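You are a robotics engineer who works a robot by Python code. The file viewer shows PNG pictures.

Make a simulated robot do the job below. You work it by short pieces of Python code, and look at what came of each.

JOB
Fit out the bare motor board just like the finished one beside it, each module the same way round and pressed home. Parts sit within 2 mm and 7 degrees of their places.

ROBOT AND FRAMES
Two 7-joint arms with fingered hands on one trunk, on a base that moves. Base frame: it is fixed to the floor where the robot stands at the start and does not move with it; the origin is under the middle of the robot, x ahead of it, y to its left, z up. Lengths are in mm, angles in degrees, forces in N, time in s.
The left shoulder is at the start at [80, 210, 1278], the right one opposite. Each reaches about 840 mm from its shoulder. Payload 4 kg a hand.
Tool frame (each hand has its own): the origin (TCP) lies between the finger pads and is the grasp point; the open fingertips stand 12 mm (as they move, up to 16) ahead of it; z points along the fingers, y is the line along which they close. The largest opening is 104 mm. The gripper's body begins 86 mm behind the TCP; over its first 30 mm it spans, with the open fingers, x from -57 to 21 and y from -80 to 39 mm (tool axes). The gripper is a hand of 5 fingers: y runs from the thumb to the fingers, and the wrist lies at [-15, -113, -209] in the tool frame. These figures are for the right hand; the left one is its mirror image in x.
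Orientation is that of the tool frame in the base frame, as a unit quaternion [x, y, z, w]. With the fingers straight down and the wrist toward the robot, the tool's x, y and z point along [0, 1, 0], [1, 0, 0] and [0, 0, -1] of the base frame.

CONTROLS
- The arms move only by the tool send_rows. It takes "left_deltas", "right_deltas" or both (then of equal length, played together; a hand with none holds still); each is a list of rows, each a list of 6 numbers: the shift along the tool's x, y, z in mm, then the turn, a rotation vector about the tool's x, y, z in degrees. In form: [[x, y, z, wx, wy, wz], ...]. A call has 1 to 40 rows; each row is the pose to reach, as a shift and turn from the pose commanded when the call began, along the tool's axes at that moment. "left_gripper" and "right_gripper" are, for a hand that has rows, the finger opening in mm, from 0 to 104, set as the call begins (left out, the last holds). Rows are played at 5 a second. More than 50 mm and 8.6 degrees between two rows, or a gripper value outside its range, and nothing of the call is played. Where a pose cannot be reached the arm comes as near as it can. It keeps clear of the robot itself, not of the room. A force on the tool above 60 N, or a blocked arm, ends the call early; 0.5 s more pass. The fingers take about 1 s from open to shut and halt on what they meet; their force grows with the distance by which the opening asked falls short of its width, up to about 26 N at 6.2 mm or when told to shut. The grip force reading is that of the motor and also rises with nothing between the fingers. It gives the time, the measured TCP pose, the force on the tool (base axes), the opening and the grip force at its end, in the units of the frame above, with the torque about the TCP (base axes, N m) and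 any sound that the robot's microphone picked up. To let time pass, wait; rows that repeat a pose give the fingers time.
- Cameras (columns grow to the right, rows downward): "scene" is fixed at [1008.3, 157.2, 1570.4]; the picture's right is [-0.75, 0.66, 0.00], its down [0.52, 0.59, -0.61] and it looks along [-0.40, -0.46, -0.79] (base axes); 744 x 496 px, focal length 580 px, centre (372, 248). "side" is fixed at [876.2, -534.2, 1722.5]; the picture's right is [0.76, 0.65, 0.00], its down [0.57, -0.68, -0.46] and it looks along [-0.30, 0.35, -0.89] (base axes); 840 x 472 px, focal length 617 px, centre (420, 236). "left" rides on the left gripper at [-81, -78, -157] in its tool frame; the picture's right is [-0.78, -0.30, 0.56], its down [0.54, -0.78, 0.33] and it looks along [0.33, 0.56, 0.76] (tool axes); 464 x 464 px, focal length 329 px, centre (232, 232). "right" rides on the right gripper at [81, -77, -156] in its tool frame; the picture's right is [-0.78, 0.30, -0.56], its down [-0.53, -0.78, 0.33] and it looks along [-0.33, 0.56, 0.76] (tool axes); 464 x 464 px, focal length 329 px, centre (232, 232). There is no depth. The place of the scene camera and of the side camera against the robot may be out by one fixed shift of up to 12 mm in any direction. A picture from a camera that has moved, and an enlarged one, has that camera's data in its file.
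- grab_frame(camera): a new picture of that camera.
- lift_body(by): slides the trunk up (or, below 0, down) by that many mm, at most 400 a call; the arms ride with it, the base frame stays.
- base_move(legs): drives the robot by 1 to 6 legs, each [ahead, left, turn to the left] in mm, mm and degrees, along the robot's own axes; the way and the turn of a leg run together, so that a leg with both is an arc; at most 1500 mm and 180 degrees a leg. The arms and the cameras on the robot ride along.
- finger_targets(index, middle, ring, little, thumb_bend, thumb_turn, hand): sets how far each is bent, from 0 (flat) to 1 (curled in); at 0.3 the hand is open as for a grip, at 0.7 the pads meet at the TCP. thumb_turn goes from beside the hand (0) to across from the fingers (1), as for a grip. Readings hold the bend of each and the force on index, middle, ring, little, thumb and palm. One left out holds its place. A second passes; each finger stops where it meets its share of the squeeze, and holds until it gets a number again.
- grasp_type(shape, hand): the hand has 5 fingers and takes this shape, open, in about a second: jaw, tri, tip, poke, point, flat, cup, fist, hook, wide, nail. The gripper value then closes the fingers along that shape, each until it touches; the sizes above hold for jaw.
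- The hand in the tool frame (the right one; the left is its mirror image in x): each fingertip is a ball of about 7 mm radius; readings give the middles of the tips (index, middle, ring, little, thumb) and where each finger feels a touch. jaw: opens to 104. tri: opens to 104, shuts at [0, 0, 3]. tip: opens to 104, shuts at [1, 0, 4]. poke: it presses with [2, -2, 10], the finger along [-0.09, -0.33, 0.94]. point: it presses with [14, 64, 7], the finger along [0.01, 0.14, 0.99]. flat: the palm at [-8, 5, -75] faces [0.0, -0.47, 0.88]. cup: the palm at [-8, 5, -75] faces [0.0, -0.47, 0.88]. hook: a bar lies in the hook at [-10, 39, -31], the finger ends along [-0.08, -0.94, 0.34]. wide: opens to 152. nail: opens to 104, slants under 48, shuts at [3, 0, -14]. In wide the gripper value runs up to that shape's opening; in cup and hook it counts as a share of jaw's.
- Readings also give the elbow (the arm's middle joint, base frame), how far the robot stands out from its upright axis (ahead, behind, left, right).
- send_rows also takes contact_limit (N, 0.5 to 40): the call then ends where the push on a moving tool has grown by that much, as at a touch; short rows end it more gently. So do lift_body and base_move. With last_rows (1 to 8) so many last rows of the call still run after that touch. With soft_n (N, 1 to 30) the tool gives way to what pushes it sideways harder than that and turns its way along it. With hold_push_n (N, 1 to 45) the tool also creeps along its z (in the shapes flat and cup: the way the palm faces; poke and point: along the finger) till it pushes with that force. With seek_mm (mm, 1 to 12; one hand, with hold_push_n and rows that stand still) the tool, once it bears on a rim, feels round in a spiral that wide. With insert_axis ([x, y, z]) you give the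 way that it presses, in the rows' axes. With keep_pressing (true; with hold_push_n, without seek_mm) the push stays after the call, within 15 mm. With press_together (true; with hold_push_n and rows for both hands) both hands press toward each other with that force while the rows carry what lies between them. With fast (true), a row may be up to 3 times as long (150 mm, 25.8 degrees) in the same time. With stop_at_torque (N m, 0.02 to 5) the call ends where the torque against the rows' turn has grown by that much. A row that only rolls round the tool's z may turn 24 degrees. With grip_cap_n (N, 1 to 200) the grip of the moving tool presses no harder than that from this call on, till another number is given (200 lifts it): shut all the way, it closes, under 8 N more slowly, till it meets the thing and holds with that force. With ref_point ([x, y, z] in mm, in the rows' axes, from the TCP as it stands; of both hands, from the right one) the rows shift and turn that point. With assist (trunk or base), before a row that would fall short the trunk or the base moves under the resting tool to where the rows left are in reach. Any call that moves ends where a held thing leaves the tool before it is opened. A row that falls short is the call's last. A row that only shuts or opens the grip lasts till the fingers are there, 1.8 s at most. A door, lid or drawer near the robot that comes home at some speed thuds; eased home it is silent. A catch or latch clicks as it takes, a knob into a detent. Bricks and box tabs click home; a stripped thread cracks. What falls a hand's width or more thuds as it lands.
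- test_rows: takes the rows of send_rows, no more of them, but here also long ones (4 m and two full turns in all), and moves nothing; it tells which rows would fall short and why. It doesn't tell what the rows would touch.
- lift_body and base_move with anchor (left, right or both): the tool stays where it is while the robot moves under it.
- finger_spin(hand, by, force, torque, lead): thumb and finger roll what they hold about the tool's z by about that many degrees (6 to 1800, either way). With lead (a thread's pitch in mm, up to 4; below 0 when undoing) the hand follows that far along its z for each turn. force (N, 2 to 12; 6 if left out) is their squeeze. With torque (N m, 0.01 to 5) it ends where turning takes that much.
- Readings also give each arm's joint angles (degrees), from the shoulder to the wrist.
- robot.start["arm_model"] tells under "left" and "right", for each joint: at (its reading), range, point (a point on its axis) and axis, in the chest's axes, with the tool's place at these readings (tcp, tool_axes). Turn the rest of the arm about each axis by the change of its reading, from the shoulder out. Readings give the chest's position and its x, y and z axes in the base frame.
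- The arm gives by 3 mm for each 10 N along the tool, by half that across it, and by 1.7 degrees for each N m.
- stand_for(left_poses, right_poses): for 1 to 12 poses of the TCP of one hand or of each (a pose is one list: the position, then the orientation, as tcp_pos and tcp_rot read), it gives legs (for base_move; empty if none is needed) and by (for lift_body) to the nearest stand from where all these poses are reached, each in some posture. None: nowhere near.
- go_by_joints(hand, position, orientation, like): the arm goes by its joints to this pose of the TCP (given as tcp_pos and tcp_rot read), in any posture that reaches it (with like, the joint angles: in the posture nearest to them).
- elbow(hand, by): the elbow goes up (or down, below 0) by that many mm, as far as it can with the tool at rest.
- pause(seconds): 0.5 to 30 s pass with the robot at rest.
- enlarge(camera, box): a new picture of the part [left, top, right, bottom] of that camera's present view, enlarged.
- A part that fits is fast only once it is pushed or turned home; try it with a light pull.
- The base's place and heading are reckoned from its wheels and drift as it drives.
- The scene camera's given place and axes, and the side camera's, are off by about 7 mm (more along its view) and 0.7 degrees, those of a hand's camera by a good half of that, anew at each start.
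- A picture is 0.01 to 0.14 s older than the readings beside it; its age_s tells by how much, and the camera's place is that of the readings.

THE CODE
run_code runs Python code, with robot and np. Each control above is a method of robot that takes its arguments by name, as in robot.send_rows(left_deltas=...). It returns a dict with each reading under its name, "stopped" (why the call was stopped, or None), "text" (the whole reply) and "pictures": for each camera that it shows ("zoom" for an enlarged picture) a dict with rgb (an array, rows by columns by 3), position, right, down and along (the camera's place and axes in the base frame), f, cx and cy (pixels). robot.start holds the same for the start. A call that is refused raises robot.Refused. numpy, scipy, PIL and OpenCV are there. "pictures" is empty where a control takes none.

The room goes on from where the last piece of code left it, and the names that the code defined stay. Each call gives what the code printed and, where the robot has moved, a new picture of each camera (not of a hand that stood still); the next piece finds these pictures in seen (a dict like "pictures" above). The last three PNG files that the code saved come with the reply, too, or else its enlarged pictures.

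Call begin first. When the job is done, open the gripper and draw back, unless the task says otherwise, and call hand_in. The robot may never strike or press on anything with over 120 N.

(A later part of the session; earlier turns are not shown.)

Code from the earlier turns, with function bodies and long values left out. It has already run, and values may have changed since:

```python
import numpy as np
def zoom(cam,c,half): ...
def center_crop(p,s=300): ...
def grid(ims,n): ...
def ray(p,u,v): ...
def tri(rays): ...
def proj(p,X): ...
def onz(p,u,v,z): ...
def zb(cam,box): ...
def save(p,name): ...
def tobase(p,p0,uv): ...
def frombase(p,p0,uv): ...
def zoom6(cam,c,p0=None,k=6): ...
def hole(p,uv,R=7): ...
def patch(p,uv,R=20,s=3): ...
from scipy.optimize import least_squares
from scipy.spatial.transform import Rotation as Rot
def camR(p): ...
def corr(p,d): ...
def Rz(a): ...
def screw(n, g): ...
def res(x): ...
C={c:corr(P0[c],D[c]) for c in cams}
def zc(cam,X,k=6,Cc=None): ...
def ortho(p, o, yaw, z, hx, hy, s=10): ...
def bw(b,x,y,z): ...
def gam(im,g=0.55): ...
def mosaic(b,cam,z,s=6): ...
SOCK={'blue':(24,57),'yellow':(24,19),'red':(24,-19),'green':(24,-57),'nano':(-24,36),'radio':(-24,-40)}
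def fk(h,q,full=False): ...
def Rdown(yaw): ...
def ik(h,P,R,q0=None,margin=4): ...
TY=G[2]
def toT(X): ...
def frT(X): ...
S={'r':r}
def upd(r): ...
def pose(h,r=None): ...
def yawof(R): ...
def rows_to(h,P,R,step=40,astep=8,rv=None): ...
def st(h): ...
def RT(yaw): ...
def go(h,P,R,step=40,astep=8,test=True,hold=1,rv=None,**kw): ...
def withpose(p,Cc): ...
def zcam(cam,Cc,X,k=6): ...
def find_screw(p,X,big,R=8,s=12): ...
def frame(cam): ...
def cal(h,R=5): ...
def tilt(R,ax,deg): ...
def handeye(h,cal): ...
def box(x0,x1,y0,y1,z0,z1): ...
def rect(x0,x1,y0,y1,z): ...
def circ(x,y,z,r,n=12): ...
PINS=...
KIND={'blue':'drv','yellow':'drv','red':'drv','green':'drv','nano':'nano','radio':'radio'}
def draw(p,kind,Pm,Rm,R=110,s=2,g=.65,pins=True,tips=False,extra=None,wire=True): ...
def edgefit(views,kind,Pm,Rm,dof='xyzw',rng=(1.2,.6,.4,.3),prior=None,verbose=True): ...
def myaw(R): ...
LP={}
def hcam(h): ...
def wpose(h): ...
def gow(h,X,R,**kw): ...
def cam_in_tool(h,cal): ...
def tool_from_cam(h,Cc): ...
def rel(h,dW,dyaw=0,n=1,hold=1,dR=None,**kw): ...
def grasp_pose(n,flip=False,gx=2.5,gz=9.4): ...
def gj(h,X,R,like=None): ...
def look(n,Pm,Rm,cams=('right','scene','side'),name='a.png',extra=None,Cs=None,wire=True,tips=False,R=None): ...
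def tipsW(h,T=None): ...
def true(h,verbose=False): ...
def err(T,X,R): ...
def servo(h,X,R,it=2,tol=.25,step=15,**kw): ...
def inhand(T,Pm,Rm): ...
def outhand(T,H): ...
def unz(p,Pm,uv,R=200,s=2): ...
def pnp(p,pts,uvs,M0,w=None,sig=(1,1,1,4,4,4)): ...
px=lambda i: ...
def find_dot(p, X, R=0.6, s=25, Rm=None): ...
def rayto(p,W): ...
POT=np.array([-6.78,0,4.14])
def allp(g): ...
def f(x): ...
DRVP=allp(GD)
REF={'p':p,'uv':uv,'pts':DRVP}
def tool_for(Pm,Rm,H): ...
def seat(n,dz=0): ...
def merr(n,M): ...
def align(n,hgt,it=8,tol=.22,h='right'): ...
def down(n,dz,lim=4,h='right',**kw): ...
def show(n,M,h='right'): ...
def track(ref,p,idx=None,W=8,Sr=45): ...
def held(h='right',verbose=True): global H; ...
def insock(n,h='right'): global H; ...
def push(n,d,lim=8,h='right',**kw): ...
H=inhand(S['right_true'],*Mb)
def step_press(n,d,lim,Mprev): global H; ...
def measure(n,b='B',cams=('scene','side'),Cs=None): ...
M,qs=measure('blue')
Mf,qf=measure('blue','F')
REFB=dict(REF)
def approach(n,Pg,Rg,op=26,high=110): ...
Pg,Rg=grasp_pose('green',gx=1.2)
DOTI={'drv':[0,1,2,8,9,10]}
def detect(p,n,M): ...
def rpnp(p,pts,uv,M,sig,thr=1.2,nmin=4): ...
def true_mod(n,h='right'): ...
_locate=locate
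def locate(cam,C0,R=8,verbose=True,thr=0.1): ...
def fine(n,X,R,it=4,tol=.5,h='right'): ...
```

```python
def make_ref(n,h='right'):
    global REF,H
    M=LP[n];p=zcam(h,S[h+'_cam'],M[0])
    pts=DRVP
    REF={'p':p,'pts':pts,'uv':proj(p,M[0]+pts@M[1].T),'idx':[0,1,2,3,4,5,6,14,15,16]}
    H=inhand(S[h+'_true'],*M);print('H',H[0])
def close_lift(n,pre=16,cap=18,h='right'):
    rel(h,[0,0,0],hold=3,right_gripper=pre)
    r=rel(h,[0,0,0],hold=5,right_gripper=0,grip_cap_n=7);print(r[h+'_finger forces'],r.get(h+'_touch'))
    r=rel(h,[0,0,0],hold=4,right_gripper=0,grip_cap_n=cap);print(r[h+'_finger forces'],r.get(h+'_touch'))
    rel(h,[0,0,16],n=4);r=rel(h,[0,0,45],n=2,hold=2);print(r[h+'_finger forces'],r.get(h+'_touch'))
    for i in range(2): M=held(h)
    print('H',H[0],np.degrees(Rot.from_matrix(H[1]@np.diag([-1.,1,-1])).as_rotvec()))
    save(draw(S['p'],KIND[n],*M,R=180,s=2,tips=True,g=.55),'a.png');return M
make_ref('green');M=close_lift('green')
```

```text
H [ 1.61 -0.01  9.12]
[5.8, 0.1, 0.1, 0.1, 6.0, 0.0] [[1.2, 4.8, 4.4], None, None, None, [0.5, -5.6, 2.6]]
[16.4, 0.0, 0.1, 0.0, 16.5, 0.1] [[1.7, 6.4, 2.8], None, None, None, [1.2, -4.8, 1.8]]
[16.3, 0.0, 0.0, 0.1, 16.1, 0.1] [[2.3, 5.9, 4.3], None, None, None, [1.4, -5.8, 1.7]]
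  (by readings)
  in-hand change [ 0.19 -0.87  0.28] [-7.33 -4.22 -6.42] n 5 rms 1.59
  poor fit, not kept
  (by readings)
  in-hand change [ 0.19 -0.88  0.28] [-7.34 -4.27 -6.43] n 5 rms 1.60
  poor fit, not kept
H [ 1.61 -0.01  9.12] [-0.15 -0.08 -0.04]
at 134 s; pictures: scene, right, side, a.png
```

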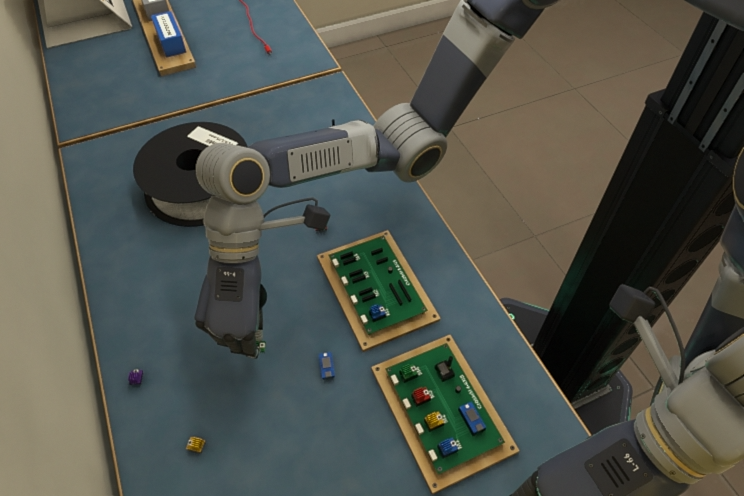

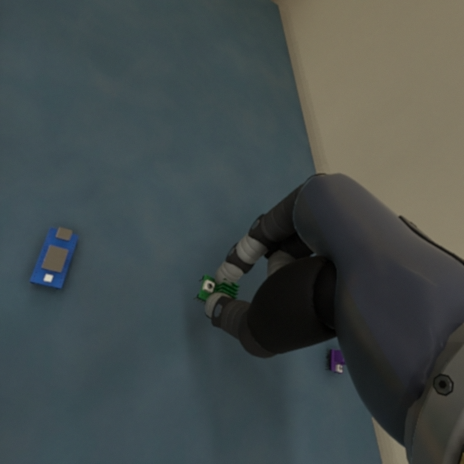

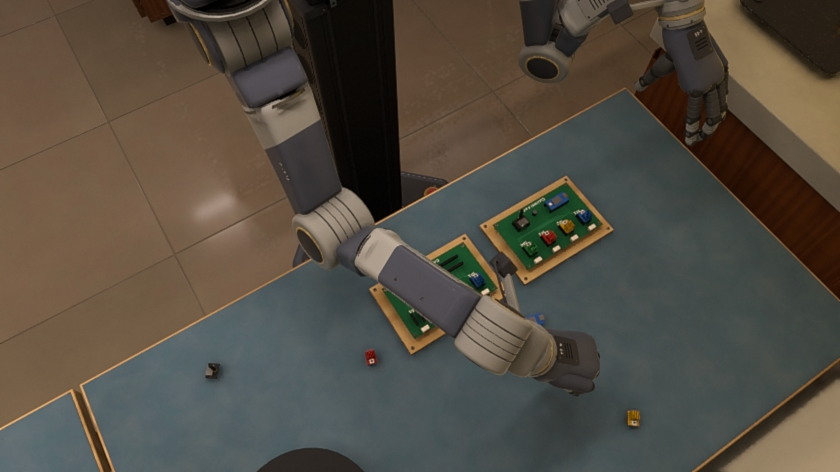

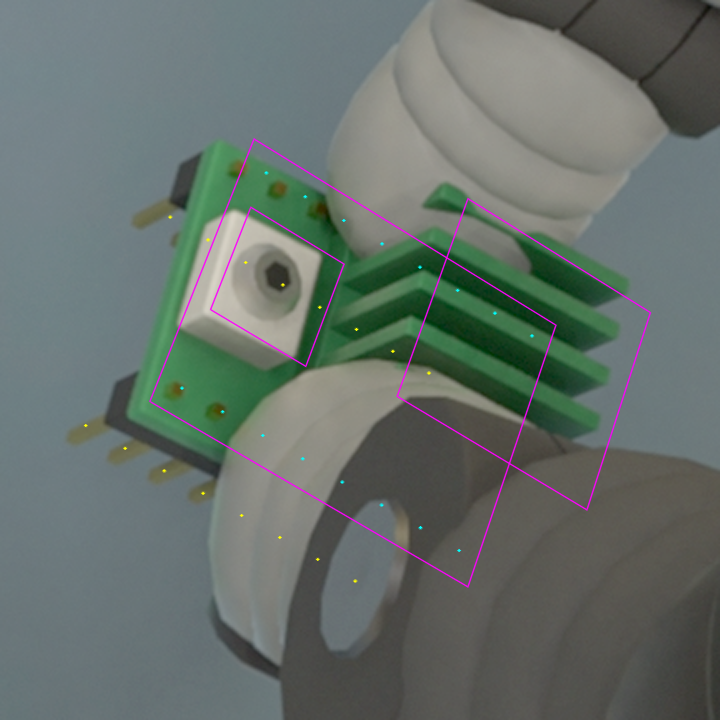

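```python
def refit(n,ids,uvs,R=180,s=2,h='right',allidx=None):
    """clicked points (in the last drawn picture) -> pose; then refine by tracking all features and make a new reference"""
    global H,REF
    p=S['p'];T=S[h+'_true'];M=outhand(T,H)
    M1,x,e=pnp(p,REF['pts'][ids],unz(p,M[0],uvs,R,s),M,sig=(1.5,1,.5,5,5,5));print('clicked',toT(x[:3]),toT(x[3:]),'%.2f'%e.std())
    H=inhand(T,*M1);return rebase(n,h,allidx)
def rebase(n,h='right',allidx=None):
    global H,REF
    p=S['p'];T=S[h+'_true'];M1=outhand(T,H)
    REF['guess']=proj(p,M1[0]+REF['pts']@M1[1].T);idx=np.array(allidx if allidx is not None else range(len(REF['pts'])))
    uv,sc=track(REF,p,list(idx),Sr=5);ok=sc>.75
    M2,x,e,k=rpnp(p,REF['pts'][idx][ok],uv[ok],M1,(.6,.6,.4,3,3,3),thr=.9,nmin=7);good=idx[ok][k]
    print('tracked',toT(x[:3]),toT(x[3:]),'%.2f'%e.std(),good)
    H=inhand(T,*M2);print('H',H[0],np.degrees(Rot.from_matrix(H[1]@np.diag([-1.,1,-1])).as_rotvec()))
    inner=[i for i in REF['idx'] if i in good]
    REF={'p':p,'pts':REF['pts'],'uv':proj(p,M2[0]+REF['pts']@M2[1].T),'idx':inner};print('inner',inner)
    save(draw(p,KIND[n],*M2,R=180,s=2,tips=True,g=.55,extra=[M2[0]+M2[1]@a for a in REF['pts'][good]]),'a.png');return M2
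M=refit('green',[0,1,2,3,4,6,7,8,9,10,11],[(237,169),(278,189),(318,209),(175,391),(216,411),(278,276),(138,222),(73,437),(113,457),(154,477),(194,496)])
```

```text
clicked [-1.17  0.5   0.41] [-2.53  1.74  4.36] 0.29
tracked [ 0.49  0.17 -0.82] [0.31 0.42 0.17] 0.32 [ 0  1  3  4  6  7  8 15 16 17 18 19 20]
H [2.53 0.26 9.53] [ 2.83  0.71 -4.57]
inner [0, 1, 3, 4, 6, 15, 16]
at 134 s; pictures: a.png
```

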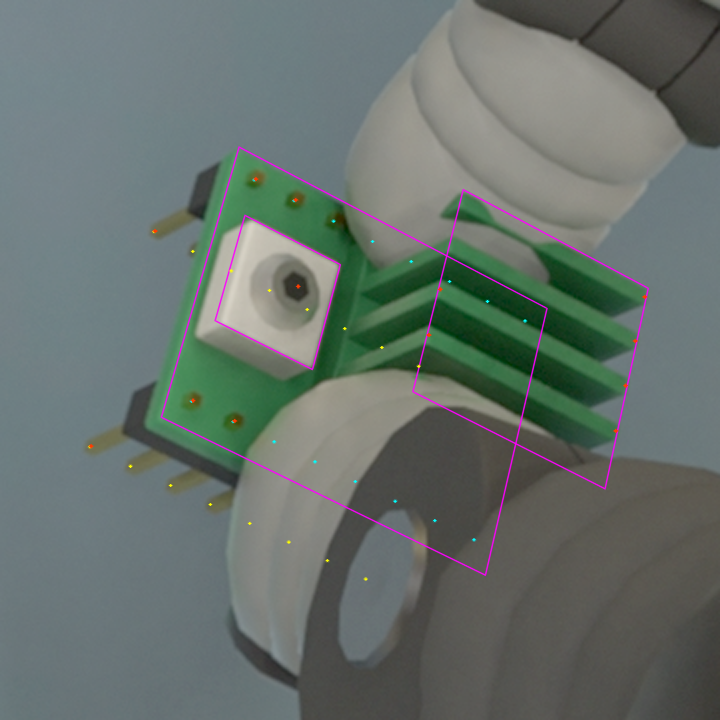

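```python
def add_inner(pts,idx_add=()):
    global REF
    M=outhand(S['right_true'],H);n0=len(REF['pts']);REF['pts']=np.vstack([REF['pts'],pts]);REF['uv']=proj(REF['p'],M[0]+REF['pts']@M[1].T)
    REF['idx']=sorted(set(list(REF['idx'])+list(range(n0,len(REF['pts'])))+list(idx_add)))
POTC=[(-9.75,2.95,2.6),(-9.75,-2.95,2.6),(-3.8,-2.95,2.6),(-9.75,-2.95,0.2)]
add_inner(POTC,[14])
def hover(n):
    X,R=tool_for(*seat(n,60),H);gow('right',X,R);st('right')
    M=held();X,R=tool_for(*seat(n,14),H);servo('right',X,R,it=1)
    M=align(n,2.5,it=2);M=align(n,1.3)
    q=zc('scene',M[0]);save(np.hstack([draw(q,KIND[n],M[0],M[1],R=90,s=4,tips=True,g=.5),draw(S['p'],KIND[n],*M,R=180,s=2,tips=True,g=.5)]),'a.png');return M
M=hover('green')
```

```text
right T [722.55 -81.38 878.8 ] yaw 85.5 z [  1.49   4.59 -99.88] F [0.6, 0.2, -0.4] w 8.0 18.0 q [22.5, 15.0, -11.4, 105.8, 48.4, -115.6, -73.3] elb [ 477.48 -163.84  914.  ] chest z 1209.2
  track lost [0.   0.37 0.23 0.25 0.22 0.   0.   0.   0.   0.   0.   0.  ]
  err T [ -0.26   0.06 -43.47] [ 0.13 -0.03 -0.27] screws 12
  err T [-0.39 -0.11  0.43] [-0.15  0.48 -0.24] screws 14
  in-hand change [0.04 0.3  1.63] [ 7.04 -5.24  1.2 ] n 5 rms 6.07
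  poor fit, not kept
  tips [0.55 0.15 7.6 ] rot [ 0.15 -0.48  0.24]
  track lost [0.78 0.81 0.   0.   0.   0.95 0.   0.   0.   0.   0.   0.  ]
  tips [-0.84 -0.14  2.7 ] rot [-0.12  0.23 -0.25]
  tips [ 1.6  -1.47  2.99] rot [-4.34  0.46  3.46]
  in-hand change [ 0.03  0.02 -0.01] [ 0.09 -0.27  0.21] n 9 rms 0.28
  tips [ 1.68 -1.43  2.98] rot [-4.26  0.18  3.66]
  tips [-1.01  0.33  1.53] rot [ 0.68  0.42 -3.29]
  tips [-0.38 -0.8   1.27] rot [-0.09  0.2   0.36]
  tips [-0.93 -0.59  1.09] rot [ 0.84  0.34 -3.51]
  tips [-0.65  0.18  1.93] rot [ 1.09 -0.32 -4.3 ]
  tips [0.31 0.11 1.35] rot [-0.64  0.82  0.66]
  tips [ 1.15 -0.08  0.8 ] rot [ 0.29 -0.43  0.15]
  tips [0.74 0.67 0.22] rot [0.4  0.1  0.09]
  tips [ 0.14 -0.09  1.1 ] rot [-0.32  0.17  0.31]
at 146 s; pictures: scene, right, side, a.png
```

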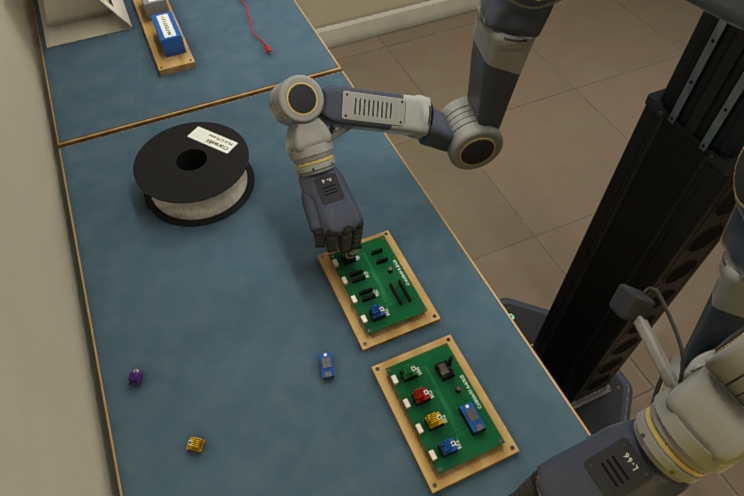

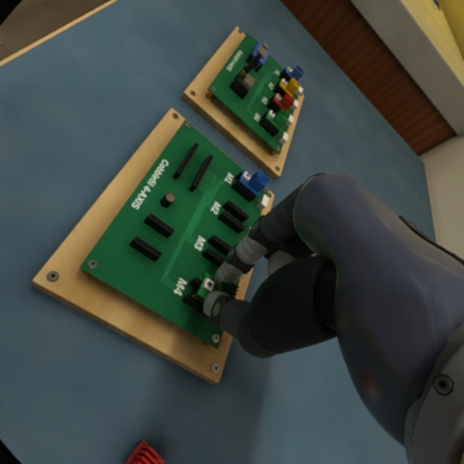

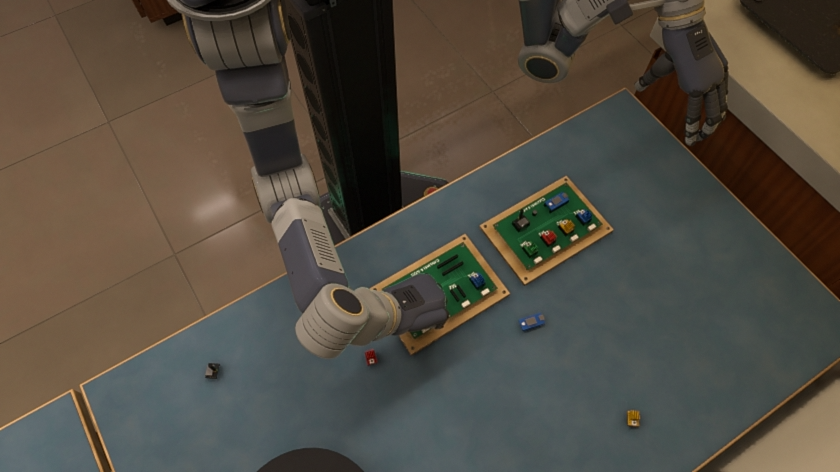

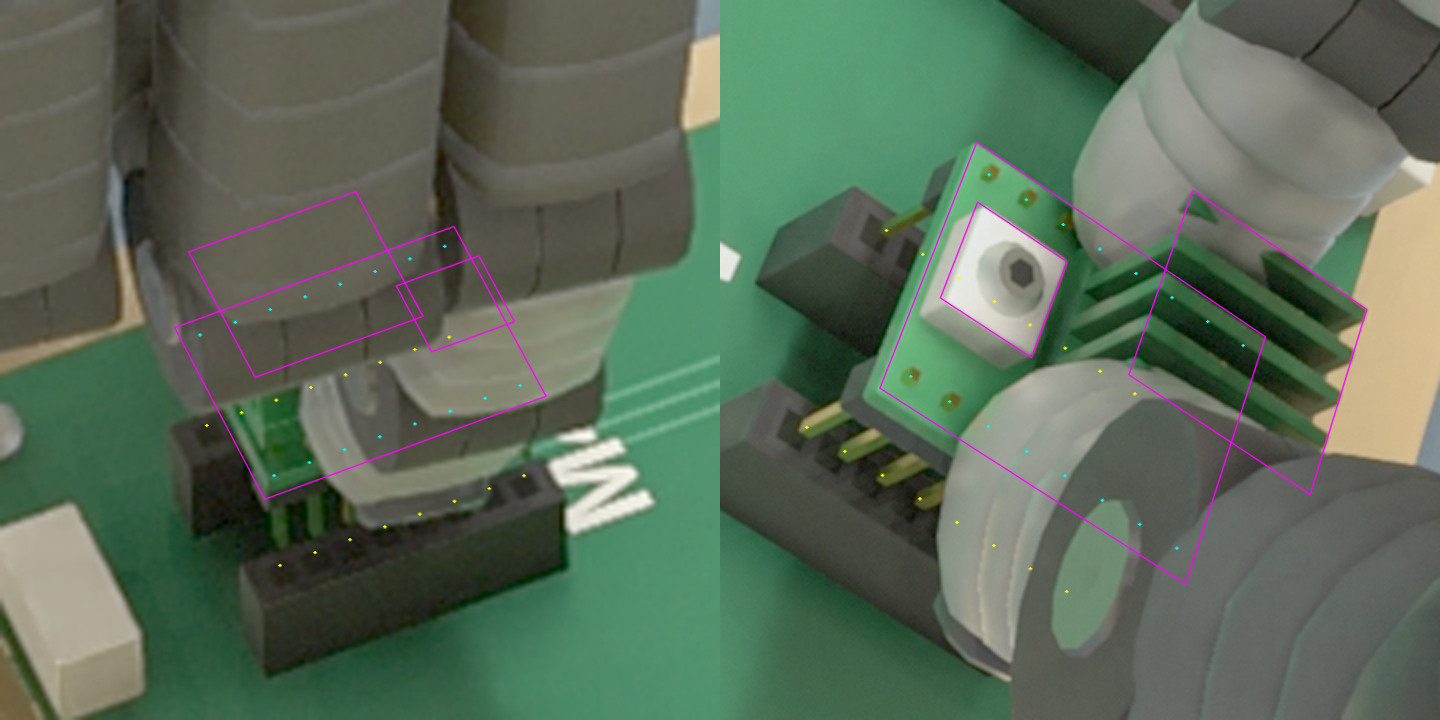

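```python
for i in range(3):
    upd(robot.pause(seconds=1));M=held();print(merr('green',M),H[0],S['r']['right_finger forces'],S['r']['right_touch'])
q=zc('scene',M[0]);S['q']=q
save(draw(q,'drv',*M,R=70,s=6,wire=False,g=.5),'a.png')
save(draw(S['p'],'drv',*M,R=160,s=3,wire=False,g=.5),'b.png')
```

```text
in-hand change [ 0.35  0.11 -0.04] [ 0.25 -0.7   1.57] n 11 rms 0.32
(array([0.66, 0.09, 1.07]), array([-0.08, -0.53,  1.88])) [ 2.48  0.65 10.27] [16.5, 0.0, 0.0, 0.0, 16.5, 0.0] [[2.5, 6.5, 4.5], None, None, None, [2.0, -5.1, 2.3]]
  in-hand change [ 0.   -0.01 -0.05] [-0.13  0.19 -0.06] n 10 rms 0.31
(array([0.62, 0.05, 1.01]), array([-0.21, -0.34,  1.82])) [ 2.48  0.64 10.32] [16.5, 0.0, 0.0, 0.0, 16.4, 0.0] [[2.9, 6.2, 4.2], None, None, None, [1.5, -4.8, 1.8]]
  in-hand change [ 0.02  0.03 -0.04] [0.01 0.02 0.02] n 10 rms 0.30
(array([0.64, 0.08, 0.98]), array([-0.2 , -0.32,  1.84])) [ 2.46  0.66 10.36] [16.5, 0.0, 0.1, 0.1, 16.4, 0.0] [[2.7, 5.0, 4.2], None, None, None, [2.6, -4.7, 2.0]]
at 149 s; pictures: scene, side, a.png, b.png
```

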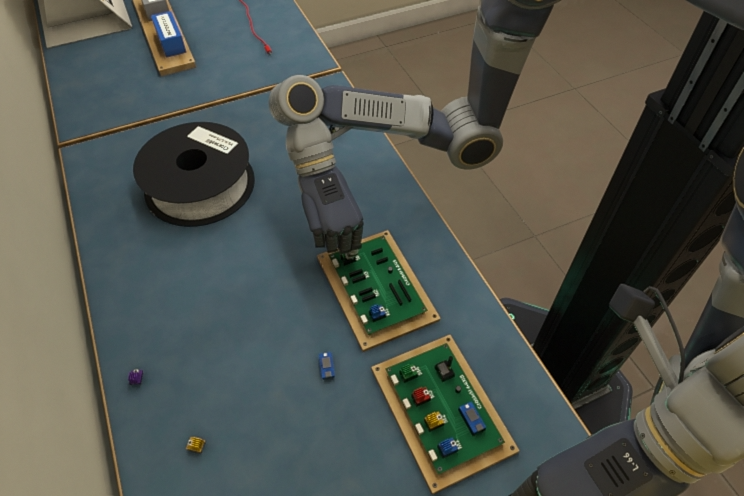

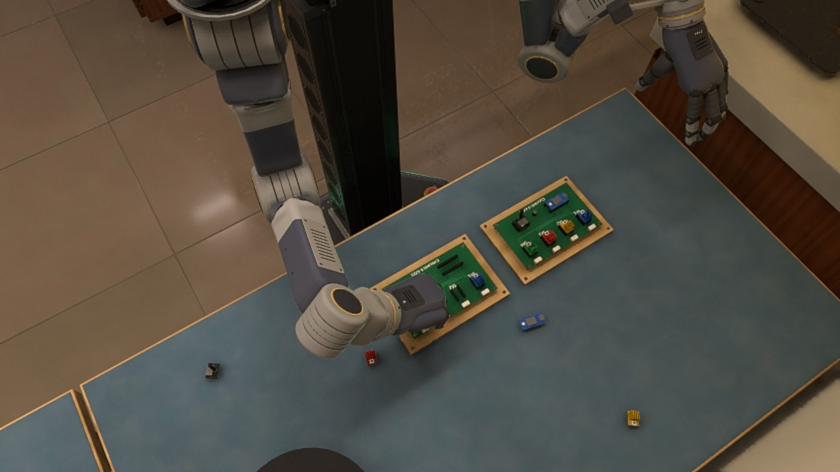

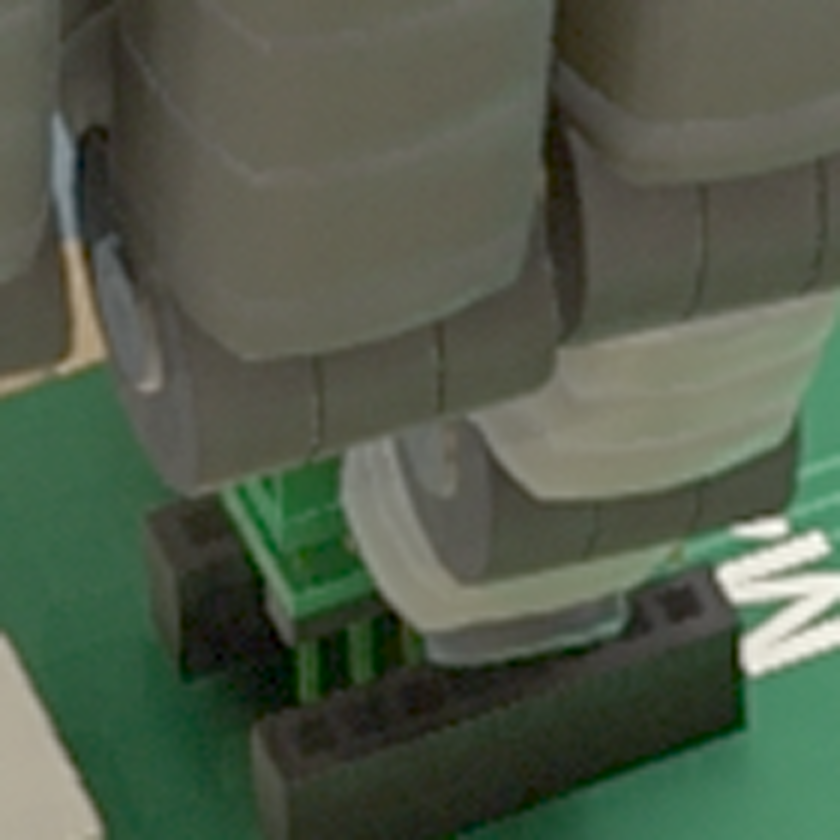

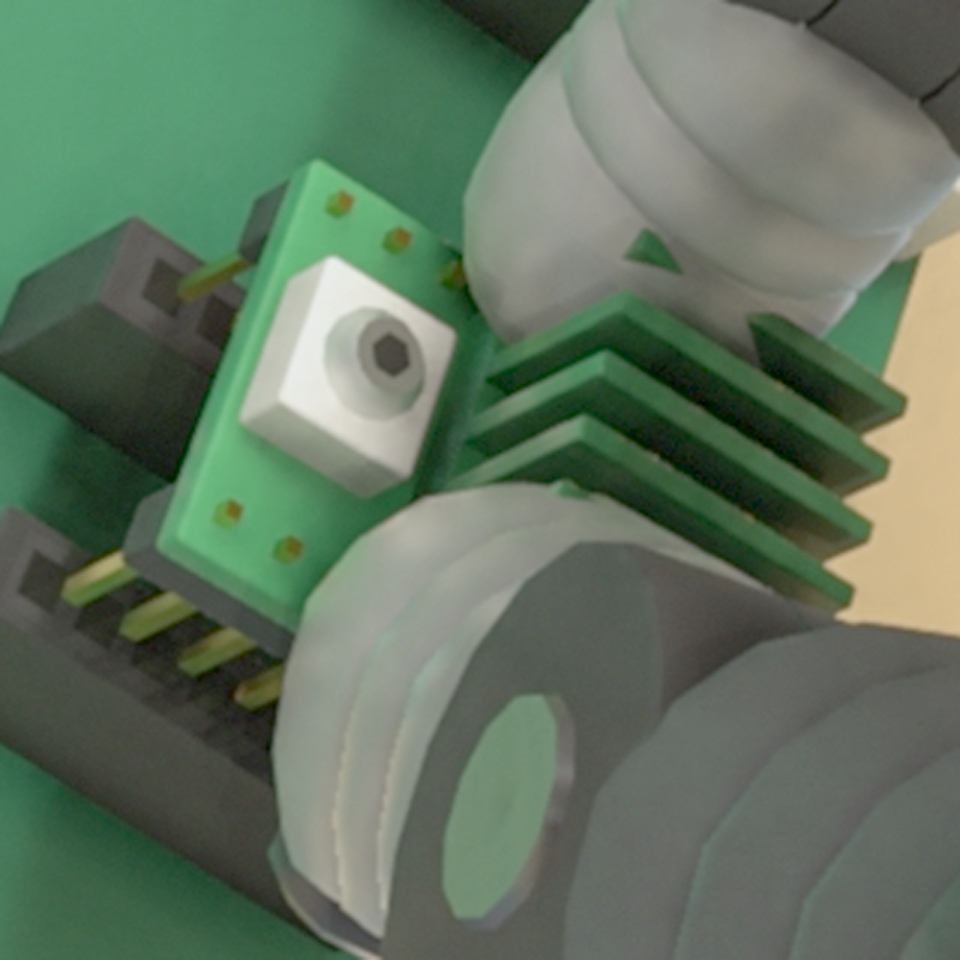

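```python
def mpnp(obs,M0,sig=(2,2,2,6,6,6)):
    ap=lambda x:(M0[0]+x[:3],Rot.from_rotvec(np.radians(x[3:])).as_matrix()@M0[1])
    def f(x):
        P_,R_=ap(x);return np.r_[np.concatenate([(proj(p,P_+np.array(a,float)@R_.T)-uv).ravel()/.4 for p,a,uv in obs]),x/np.array(sig)]
    s=least_squares(f,np.zeros(6));print('mpnp',toT(s.x[:3]),toT(s.x[3:]),'res',s.fun[:-6].reshape(-1,2).T*.4);return ap(s.x)
p=S['p']
ids=[0,1,2,3,4,6,7,8,9,10,11,14,15,16,17,18,19,20]
uvr=[(340,204),(397,240),(455,274),(229,513),(289,550),(391,353),(186,291),(70,594),(128,630),(186,666),(243,699),(622,304),(600,364),(579,428),(903,411),(886,470),(868,535),(849,599)]
o1=(p,DRVP[ids],unz(p,M[0],uvr,160,3))
o2=(q,[(px(7),6.35,-9.9),(px(6),6.35,-9.9),(px(7),6.35,.35)],unz(q,M[0],[(309,698),(360,680),(303,560)],70,6))
Ma=mpnp([o1],M);print(merr('green',Ma))
M1=mpnp([o1,o2],M);print(merr('green',M1));H=inhand(S['right_true'],*M1);print(H[0])
```

```text
mpnp [-0.63 -0.9   1.23] [-0.29 -0.25 -0.58] res [[-0.41 -0.41 -0.91 -1.09 -1.17  0.22 -0.1   0.23  0.32  0.26  0.38 -0.05  0.49  0.58  0.47  0.27  0.31  0.58]
 [ 0.56  0.72  1.43  0.22  0.1   0.86  0.41 -0.43 -0.76 -1.19 -0.71 -1.02 -0.16 -0.29 -0.21  0.7  -0.06 -0.15]]
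(array([ 0.06, -0.87,  2.21]), array([-0.5 , -0.56,  1.26]))
mpnp [-0.55 -0.8   1.07] [-0.31 -0.22 -0.57] res [[-0.38 -0.41 -0.93 -0.98 -1.09  0.27 -0.08  0.33  0.4   0.31  0.41 -0.07  0.49  0.59  0.33  0.14  0.19  0.48 -0.07  0.16 -0.09]
 [ 0.64  0.78  1.49  0.21  0.07  0.89  0.46 -0.47 -0.81 -1.25 -0.79 -0.97 -0.13 -0.28 -0.2   0.69 -0.09 -0.2  -0.12 -0.4   0.31]]
(array([ 0.13, -0.78,  2.05]), array([-0.51, -0.53,  1.27]))
[ 3.02 -0.03  9.22]
at 149 s; pictures: none, as the robot has not moved
```

```python
def newref(M,idx,h='right'):
    global REF,H
    H=inhand(S[h+'_true'],*M);REF={'p':S['p'],'pts':REF['pts'],'uv':proj(S['p'],M[0]+REF['pts']@M[1].T),'idx':list(idx)};S['Hz']=H[0][2]
def held(h='right',verbose=True,Sr=18):
    global H
    T=true(h);M=outhand(T,H);p=zcam(h,S[h+'_cam'],M[0]);S['p']=p
    idx=np.array(REF['idx']);g=proj(p,M[0]+REF['pts']@M[1].T)
    if 'anchor' in REF or 6 in idx:
        a=REF.get('anchor',6);REF['guess']=g;u,s=track(REF,p,[a],W=14,Sr=30)
        if s[0]>.6: g=g+(u[0]-g[a])
    REF['guess']=g;uv,sc=track(REF,p,list(idx),Sr=10);ok=sc>.65
    if ok.sum()<5: print('  track lost',sc);S['ok']=False;return M
    pts=REF['pts'][idx][ok];uv=uv[ok]
    ap=lambda x:(M[0]+x[:3],Rot.from_rotvec(np.radians(x[3:])).as_matrix()@M[1])
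    def fit(k):
        def f(x):
            P_,R_=ap(x);return np.r_[(proj(p,P_+pts[k]@R_.T)-uv[k]).ravel()/.4,((P_-T[0])@T[1][:,2]-S['Hz'])/.08,x/[2,2,2,5,5,5]]
        s=least_squares(f,np.zeros(6));return ap(s.x),s.x,s.fun[:-7].reshape(-1,2)*.4
    k=np.ones(len(pts),bool)
    while True:
        M1,x,e=fit(k)
        if np.linalg.norm(e,axis=1).max()<1.0 or k.sum()<=5: break
        c=[(np.abs(fit(k&(np.arange(len(k))!=i))[2]).mean(),i) for i in np.where(k)[0]];k[min(c)[1]]=False
    if verbose: print('  in-hand change',toT(x[:3]),toT(x[3:]),'n',k.sum(),'rms %.2f'%e.std())
    if e.std()>.7: print('  poor fit, not kept');S['ok']=False;return M
    S['ok']=True;H=inhand(T,*M1);return M1
def align(n,hgt,it=8,tol=.25,h='right'):
    for i in range(it+1):
        M=held(h,verbose=False);d,w=merr(n,M);print('  tips',d,'rot',w,'| H',H[0],np.degrees(Rot.from_matrix(H[1]@S.get('R0',np.diag([-1.,1,-1])).T).as_rotvec()))
        if not S['ok']: break
        if i==it or (np.linalg.norm(d[:2])<tol and abs(d[2]-hgt)<.6 and np.linalg.norm(w)<1.0): break
        X,R=tool_for(*seat(n,hgt+5.95),H);dd,ww=err(S[h+'_true'],X,R)
        if np.linalg.norm(w)<.8: ww=ww*0;dd=frT([-d[0],-d[1],hgt-d[2]])
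        g=1 if np.linalg.norm(dd[:2])>1.2 else .7
        rel(h,dd*[g,g,1 if abs(dd[2])>1.2 else .7],dR=ww,n=int(max(1,np.ceil(np.linalg.norm(dd)/8))),hold=5)
    return M
def both(n,M):
    q=zc('scene',M[0]);S['q']=q;save(np.hstack([draw(q,KIND[n],M[0],M[1],R=90,s=4,tips=True,g=.5),draw(S['p'],KIND[n],*M,R=180,s=2,tips=True,g=.5)]),'a.png')
newref(M1,[0,1,3,4,6,14,15,16,21,22,23,24])
rel('right',[0,0,0],hold=5,right_gripper=0,grip_cap_n=14);print(S['r']['right_finger forces'])
M=align('green',1.3);both('green',M)
```

```text
[12.8, 0.0, 0.1, 0.1, 12.9, 0.0]
  tips [ 1.57 -1.36  2.  ] rot [ 3.43 -1.39  5.72] | H [ 1.73 -1.37  9.21] [ 1.17 -0.09 -3.73]
  tips [-2.    0.08  1.6 ] rot [ 0.5   0.07 -4.23] | H [ 2.42 -1.07  9.23] [ 0.95 -0.16  0.2 ]
  tips [ 0.69 -0.11  1.05] rot [-0.6  -0.08 -0.26] | H [ 2.49 -1.11  9.24] [ 1.35 -0.15  0.57]
  tips [ 0.82 -0.15  1.06] rot [-1.15  0.91  1.74] | H [ 2.14 -1.03  9.23] [ 1.9   0.85 -1.43]
  tips [0.25 1.12 1.61] rot [ 0.22 -0.8   0.71] | H [ 1.92 -0.89  9.23] [ 1.87 -0.29 -1.91]
  tips [-0.69 -0.4   1.85] rot [-2.19  0.26 -1.94] | H [ 2.06 -0.43  9.21] [ 4.01 -0.01 -0.26]
  tips [-0.06  0.18  1.41] rot [-0.31  0.02  0.07] | H [ 2.06 -0.44  9.22] [ 4.14  0.04 -0.26]
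at 158 s; pictures: scene, side, a.png
```

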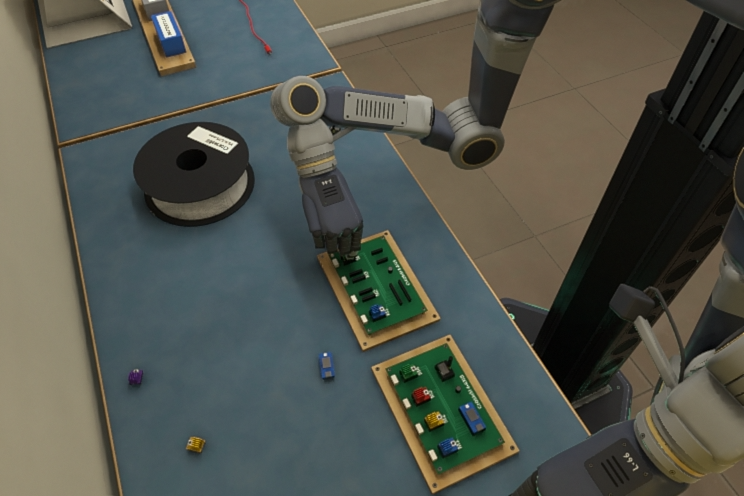

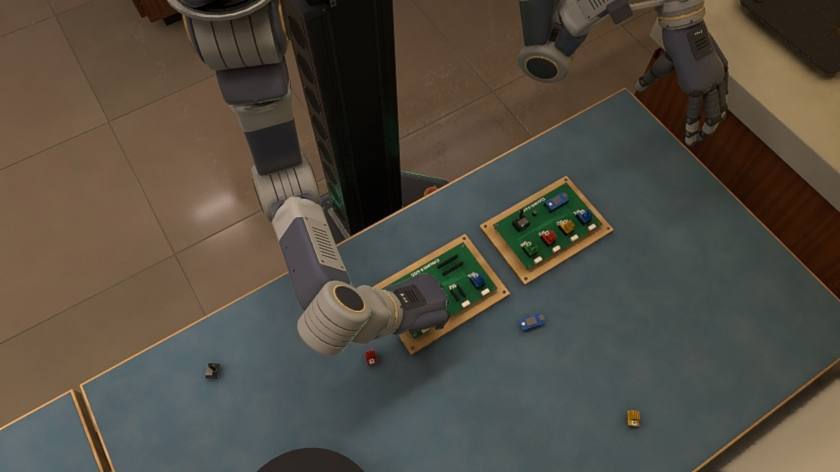

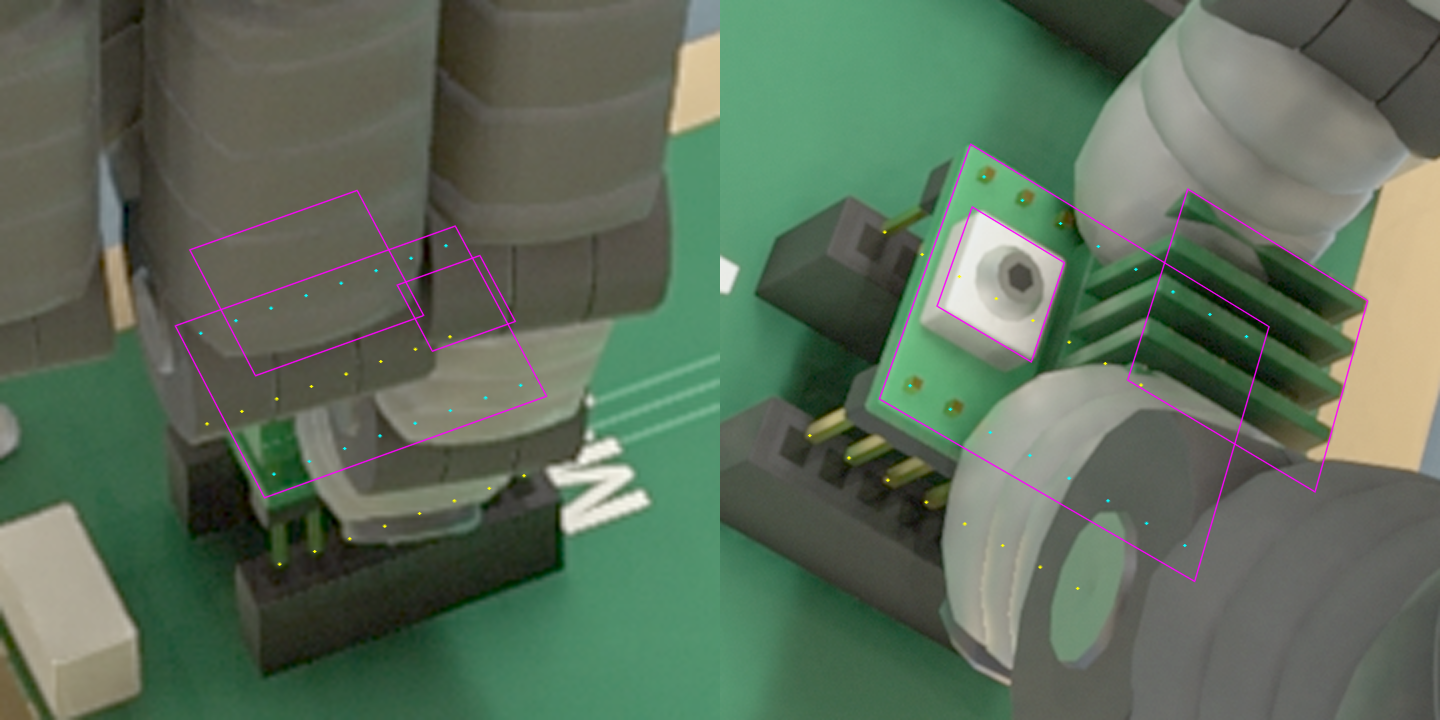

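```python
M=down('green',2.8)
M=insock('green')
show('green',M)
```

```text
in-hand change [0.25 0.1  0.01] [-0.98 -0.97 -0.07] n 12 rms 0.20
tips [-0.1   0.03 -0.54] rot [-1.28 -0.97 -0.  ] F [ 0.37 -0.36  2.4 ] [13.7, 0.1, 0.1, 0.1, 14.0, 0.0] []
tips [-0.06  0.04 -0.46] rot [-1.07 -1.28 -0.02] rms 0.19 tool [ 1.54 -0.03 18.72] H [ 1.83 -0.36  9.13] F [ 0.37 -0.36  2.4 ] []
at 160 s; pictures: scene, side, a.png
```

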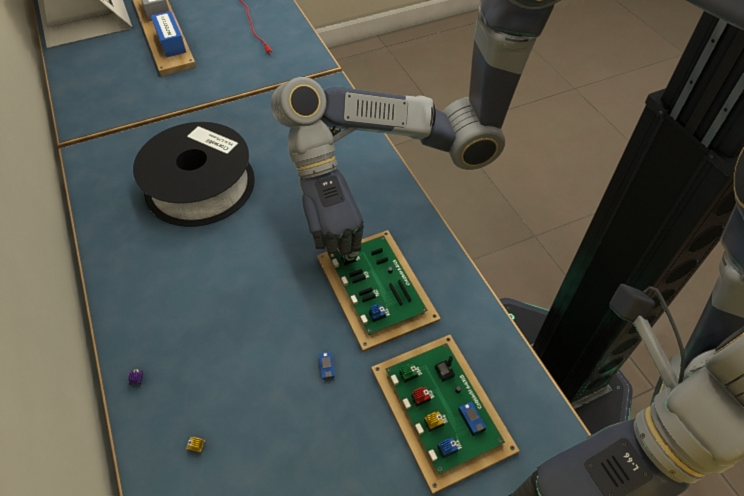

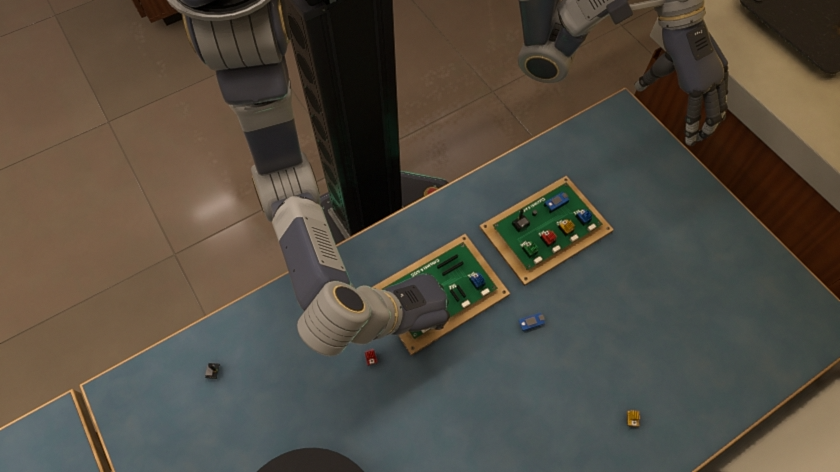

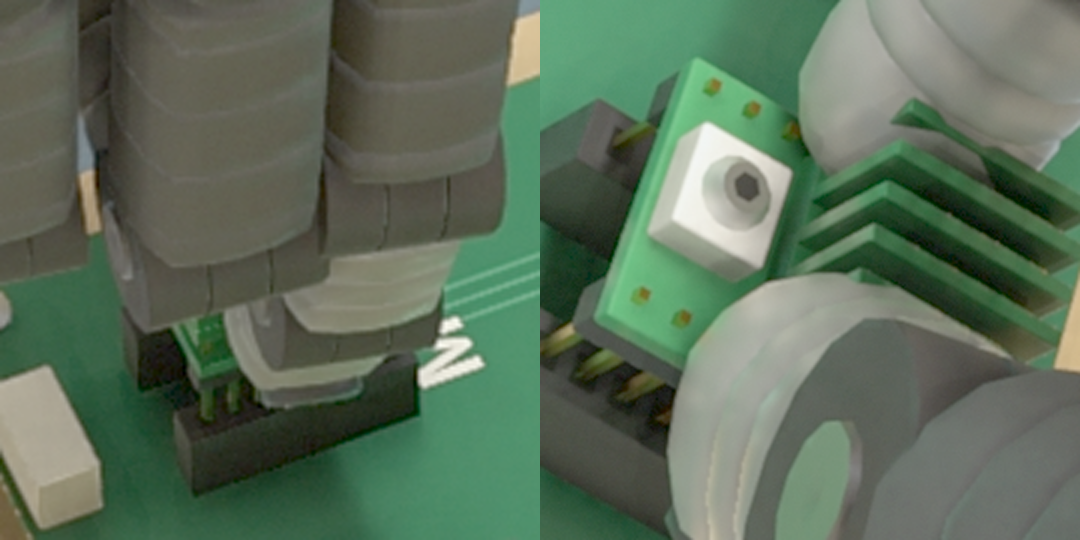

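```python
def insert(n,M,steps=6,arm=14,Fmax=22,dz=1.6,h='right'):
    for i in range(steps):
        d,w=merr(n,M);F=S['r'].get(h+'_mean force',S['r'][h+'_force'])
        if F[2]>Fmax or abs(w[:2]).max()>8 or (d[2]<-6.05 and F[2]>Fmax-5): break
        lat=np.clip(np.radians([-w[1],w[0]])*arm*.7,-1,1)
        M=push(n,[lat[0],lat[1],-dz],lim=9,h=h)
    return M
M=insert('green',M,steps=4);show('green',M);print(S['r']['right_finger forces'],S['r']['right_touch'])
```

```text
tips [-0.13  0.05 -1.08] rot [-1.98 -0.75  0.04] rms 0.24 tool [ 1.62  0.35 17.89] H [ 1.89 -0.54  8.91] F [ 0.38 -1.34  3.31] []
tips [-0.16 -0.01 -1.57] rot [-1.78  1.82 -0.17] rms 0.21 tool [ 2.31  0.14 17.  ] H [ 2.16 -0.42  8.52] F [ 0.45 -0.91  5.63] []
tips [-0.21 -0.01 -2.39] rot [-0.6   0.55 -0.24] rms 0.39 tool [ 1.84 -0.15 16.05] H [ 1.98 -0.33  8.39] F [ 0.56 -0.42  7.46] []
tips [-0.13  0.06 -3.07] rot [-0.53  0.16 -0.16] rms 0.45 tool [ 1.71 -0.22 15.27] H [ 1.84 -0.19  8.29] F [ 1.01 -0.71  9.62] []
[14.0, 0.1, 0.1, 0.0, 14.2, 0.1] [[1.4, 6.2, 4.0], None, None, None, [0.1, -5.7, 2.9]]
at 164 s; pictures: scene, right, side, a.png
```

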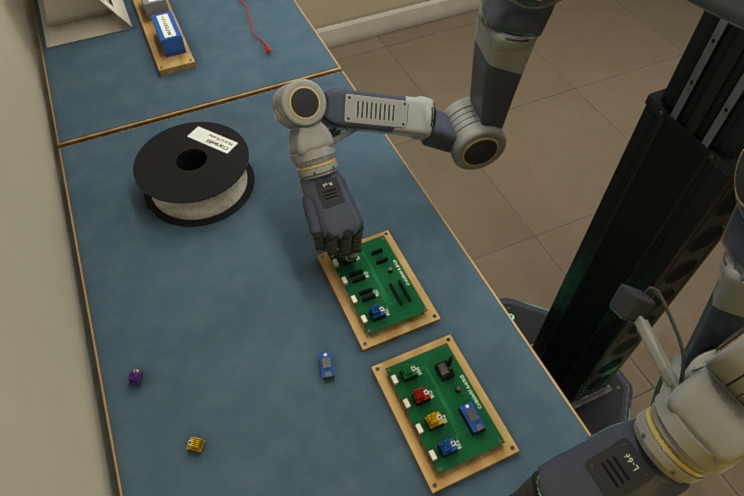

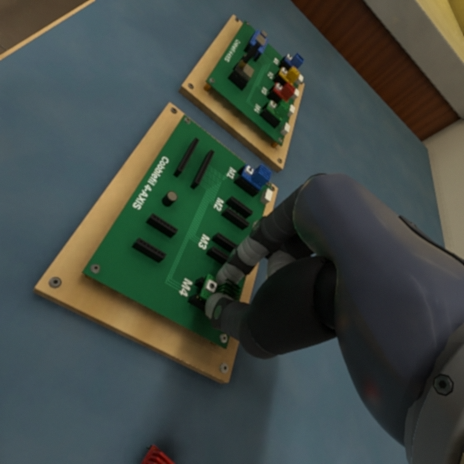

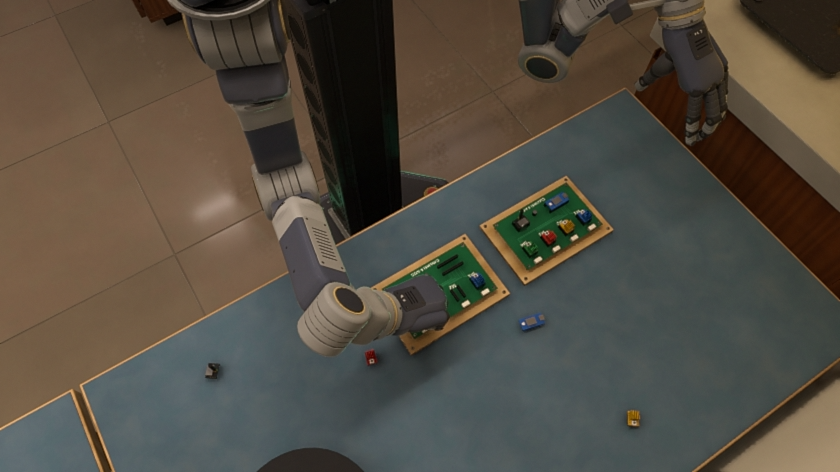

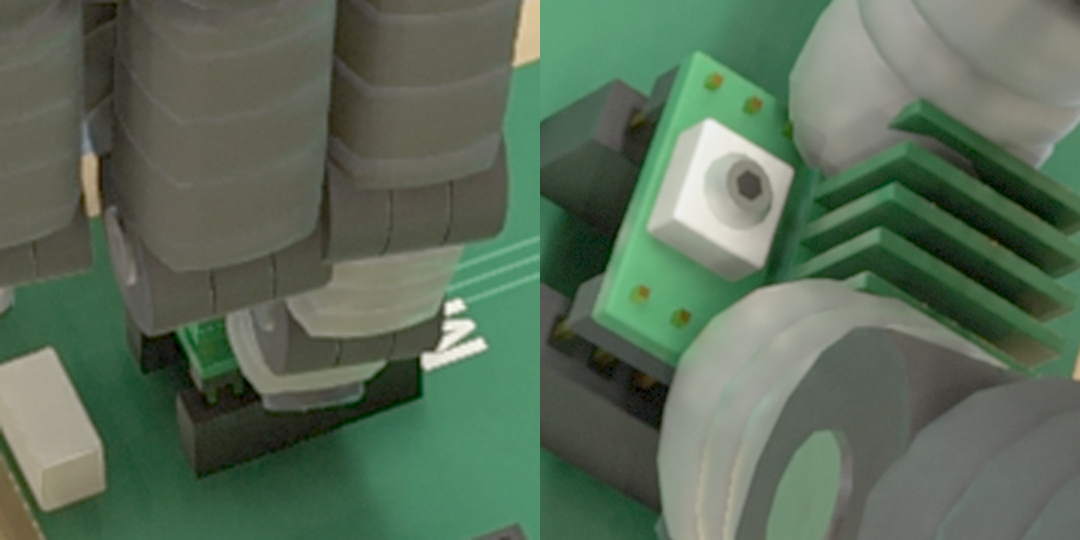

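```python
M=insert('green',M,steps=6);show('green',M);print(S['r']['right_finger forces'],S['r']['right_touch'])
```

```text
tips [-0.1   0.11 -3.53] rot [-0.42  1.24 -0.25] rms 1.88 tool [ 1.98 -0.3  14.75] H [ 1.89 -0.09  8.24] F [ 1.01 -0.04 10.55] []
tips [-0.1   0.05 -6.47] rot [-0.42  0.76 -0.14] rms 1.86 tool [ 1.91 -0.32 11.79] H [ 1.91 -0.12  8.21] F [0.42 0.02 9.87] []
tips [-0.11  0.   -6.6 ] rot [-0.39  0.76 -0.15] rms 2.15 tool [ 1.91 -0.34 11.32] H [ 1.92 -0.13  7.87] F [ 0.53  0.25 12.14] []
tips [-0.16 -0.08 -6.54] rot [-0.31  0.67 -0.13] rms 0.20 tool [ 1.83 -0.65 11.  ] H [1.91 0.1  7.51] F [ 0.82  1.14 14.33] []
tips [-0.12 -0.01 -6.69] rot [-0.32  0.74 -0.2 ] rms 0.27 tool [ 1.97 -0.45 10.65] H [ 2.01 -0.01  7.29] F [ 0.07  0.   16.92] []
tips [-0.12 -0.02 -6.8 ] rot [-0.37  0.85 -0.28] rms 1.83 tool [ 1.95 -0.57 10.26] H [1.98 0.12 7.02] F [ 0.18  0.5  19.14] []
[17.9, 0.0, 0.1, 0.0, 16.3, 0.0] [[1.4, 6.5, 3.8], None, None, None, [0.9, -6.2, 2.8]]
at 172 s; pictures: scene, right, side, a.png
```

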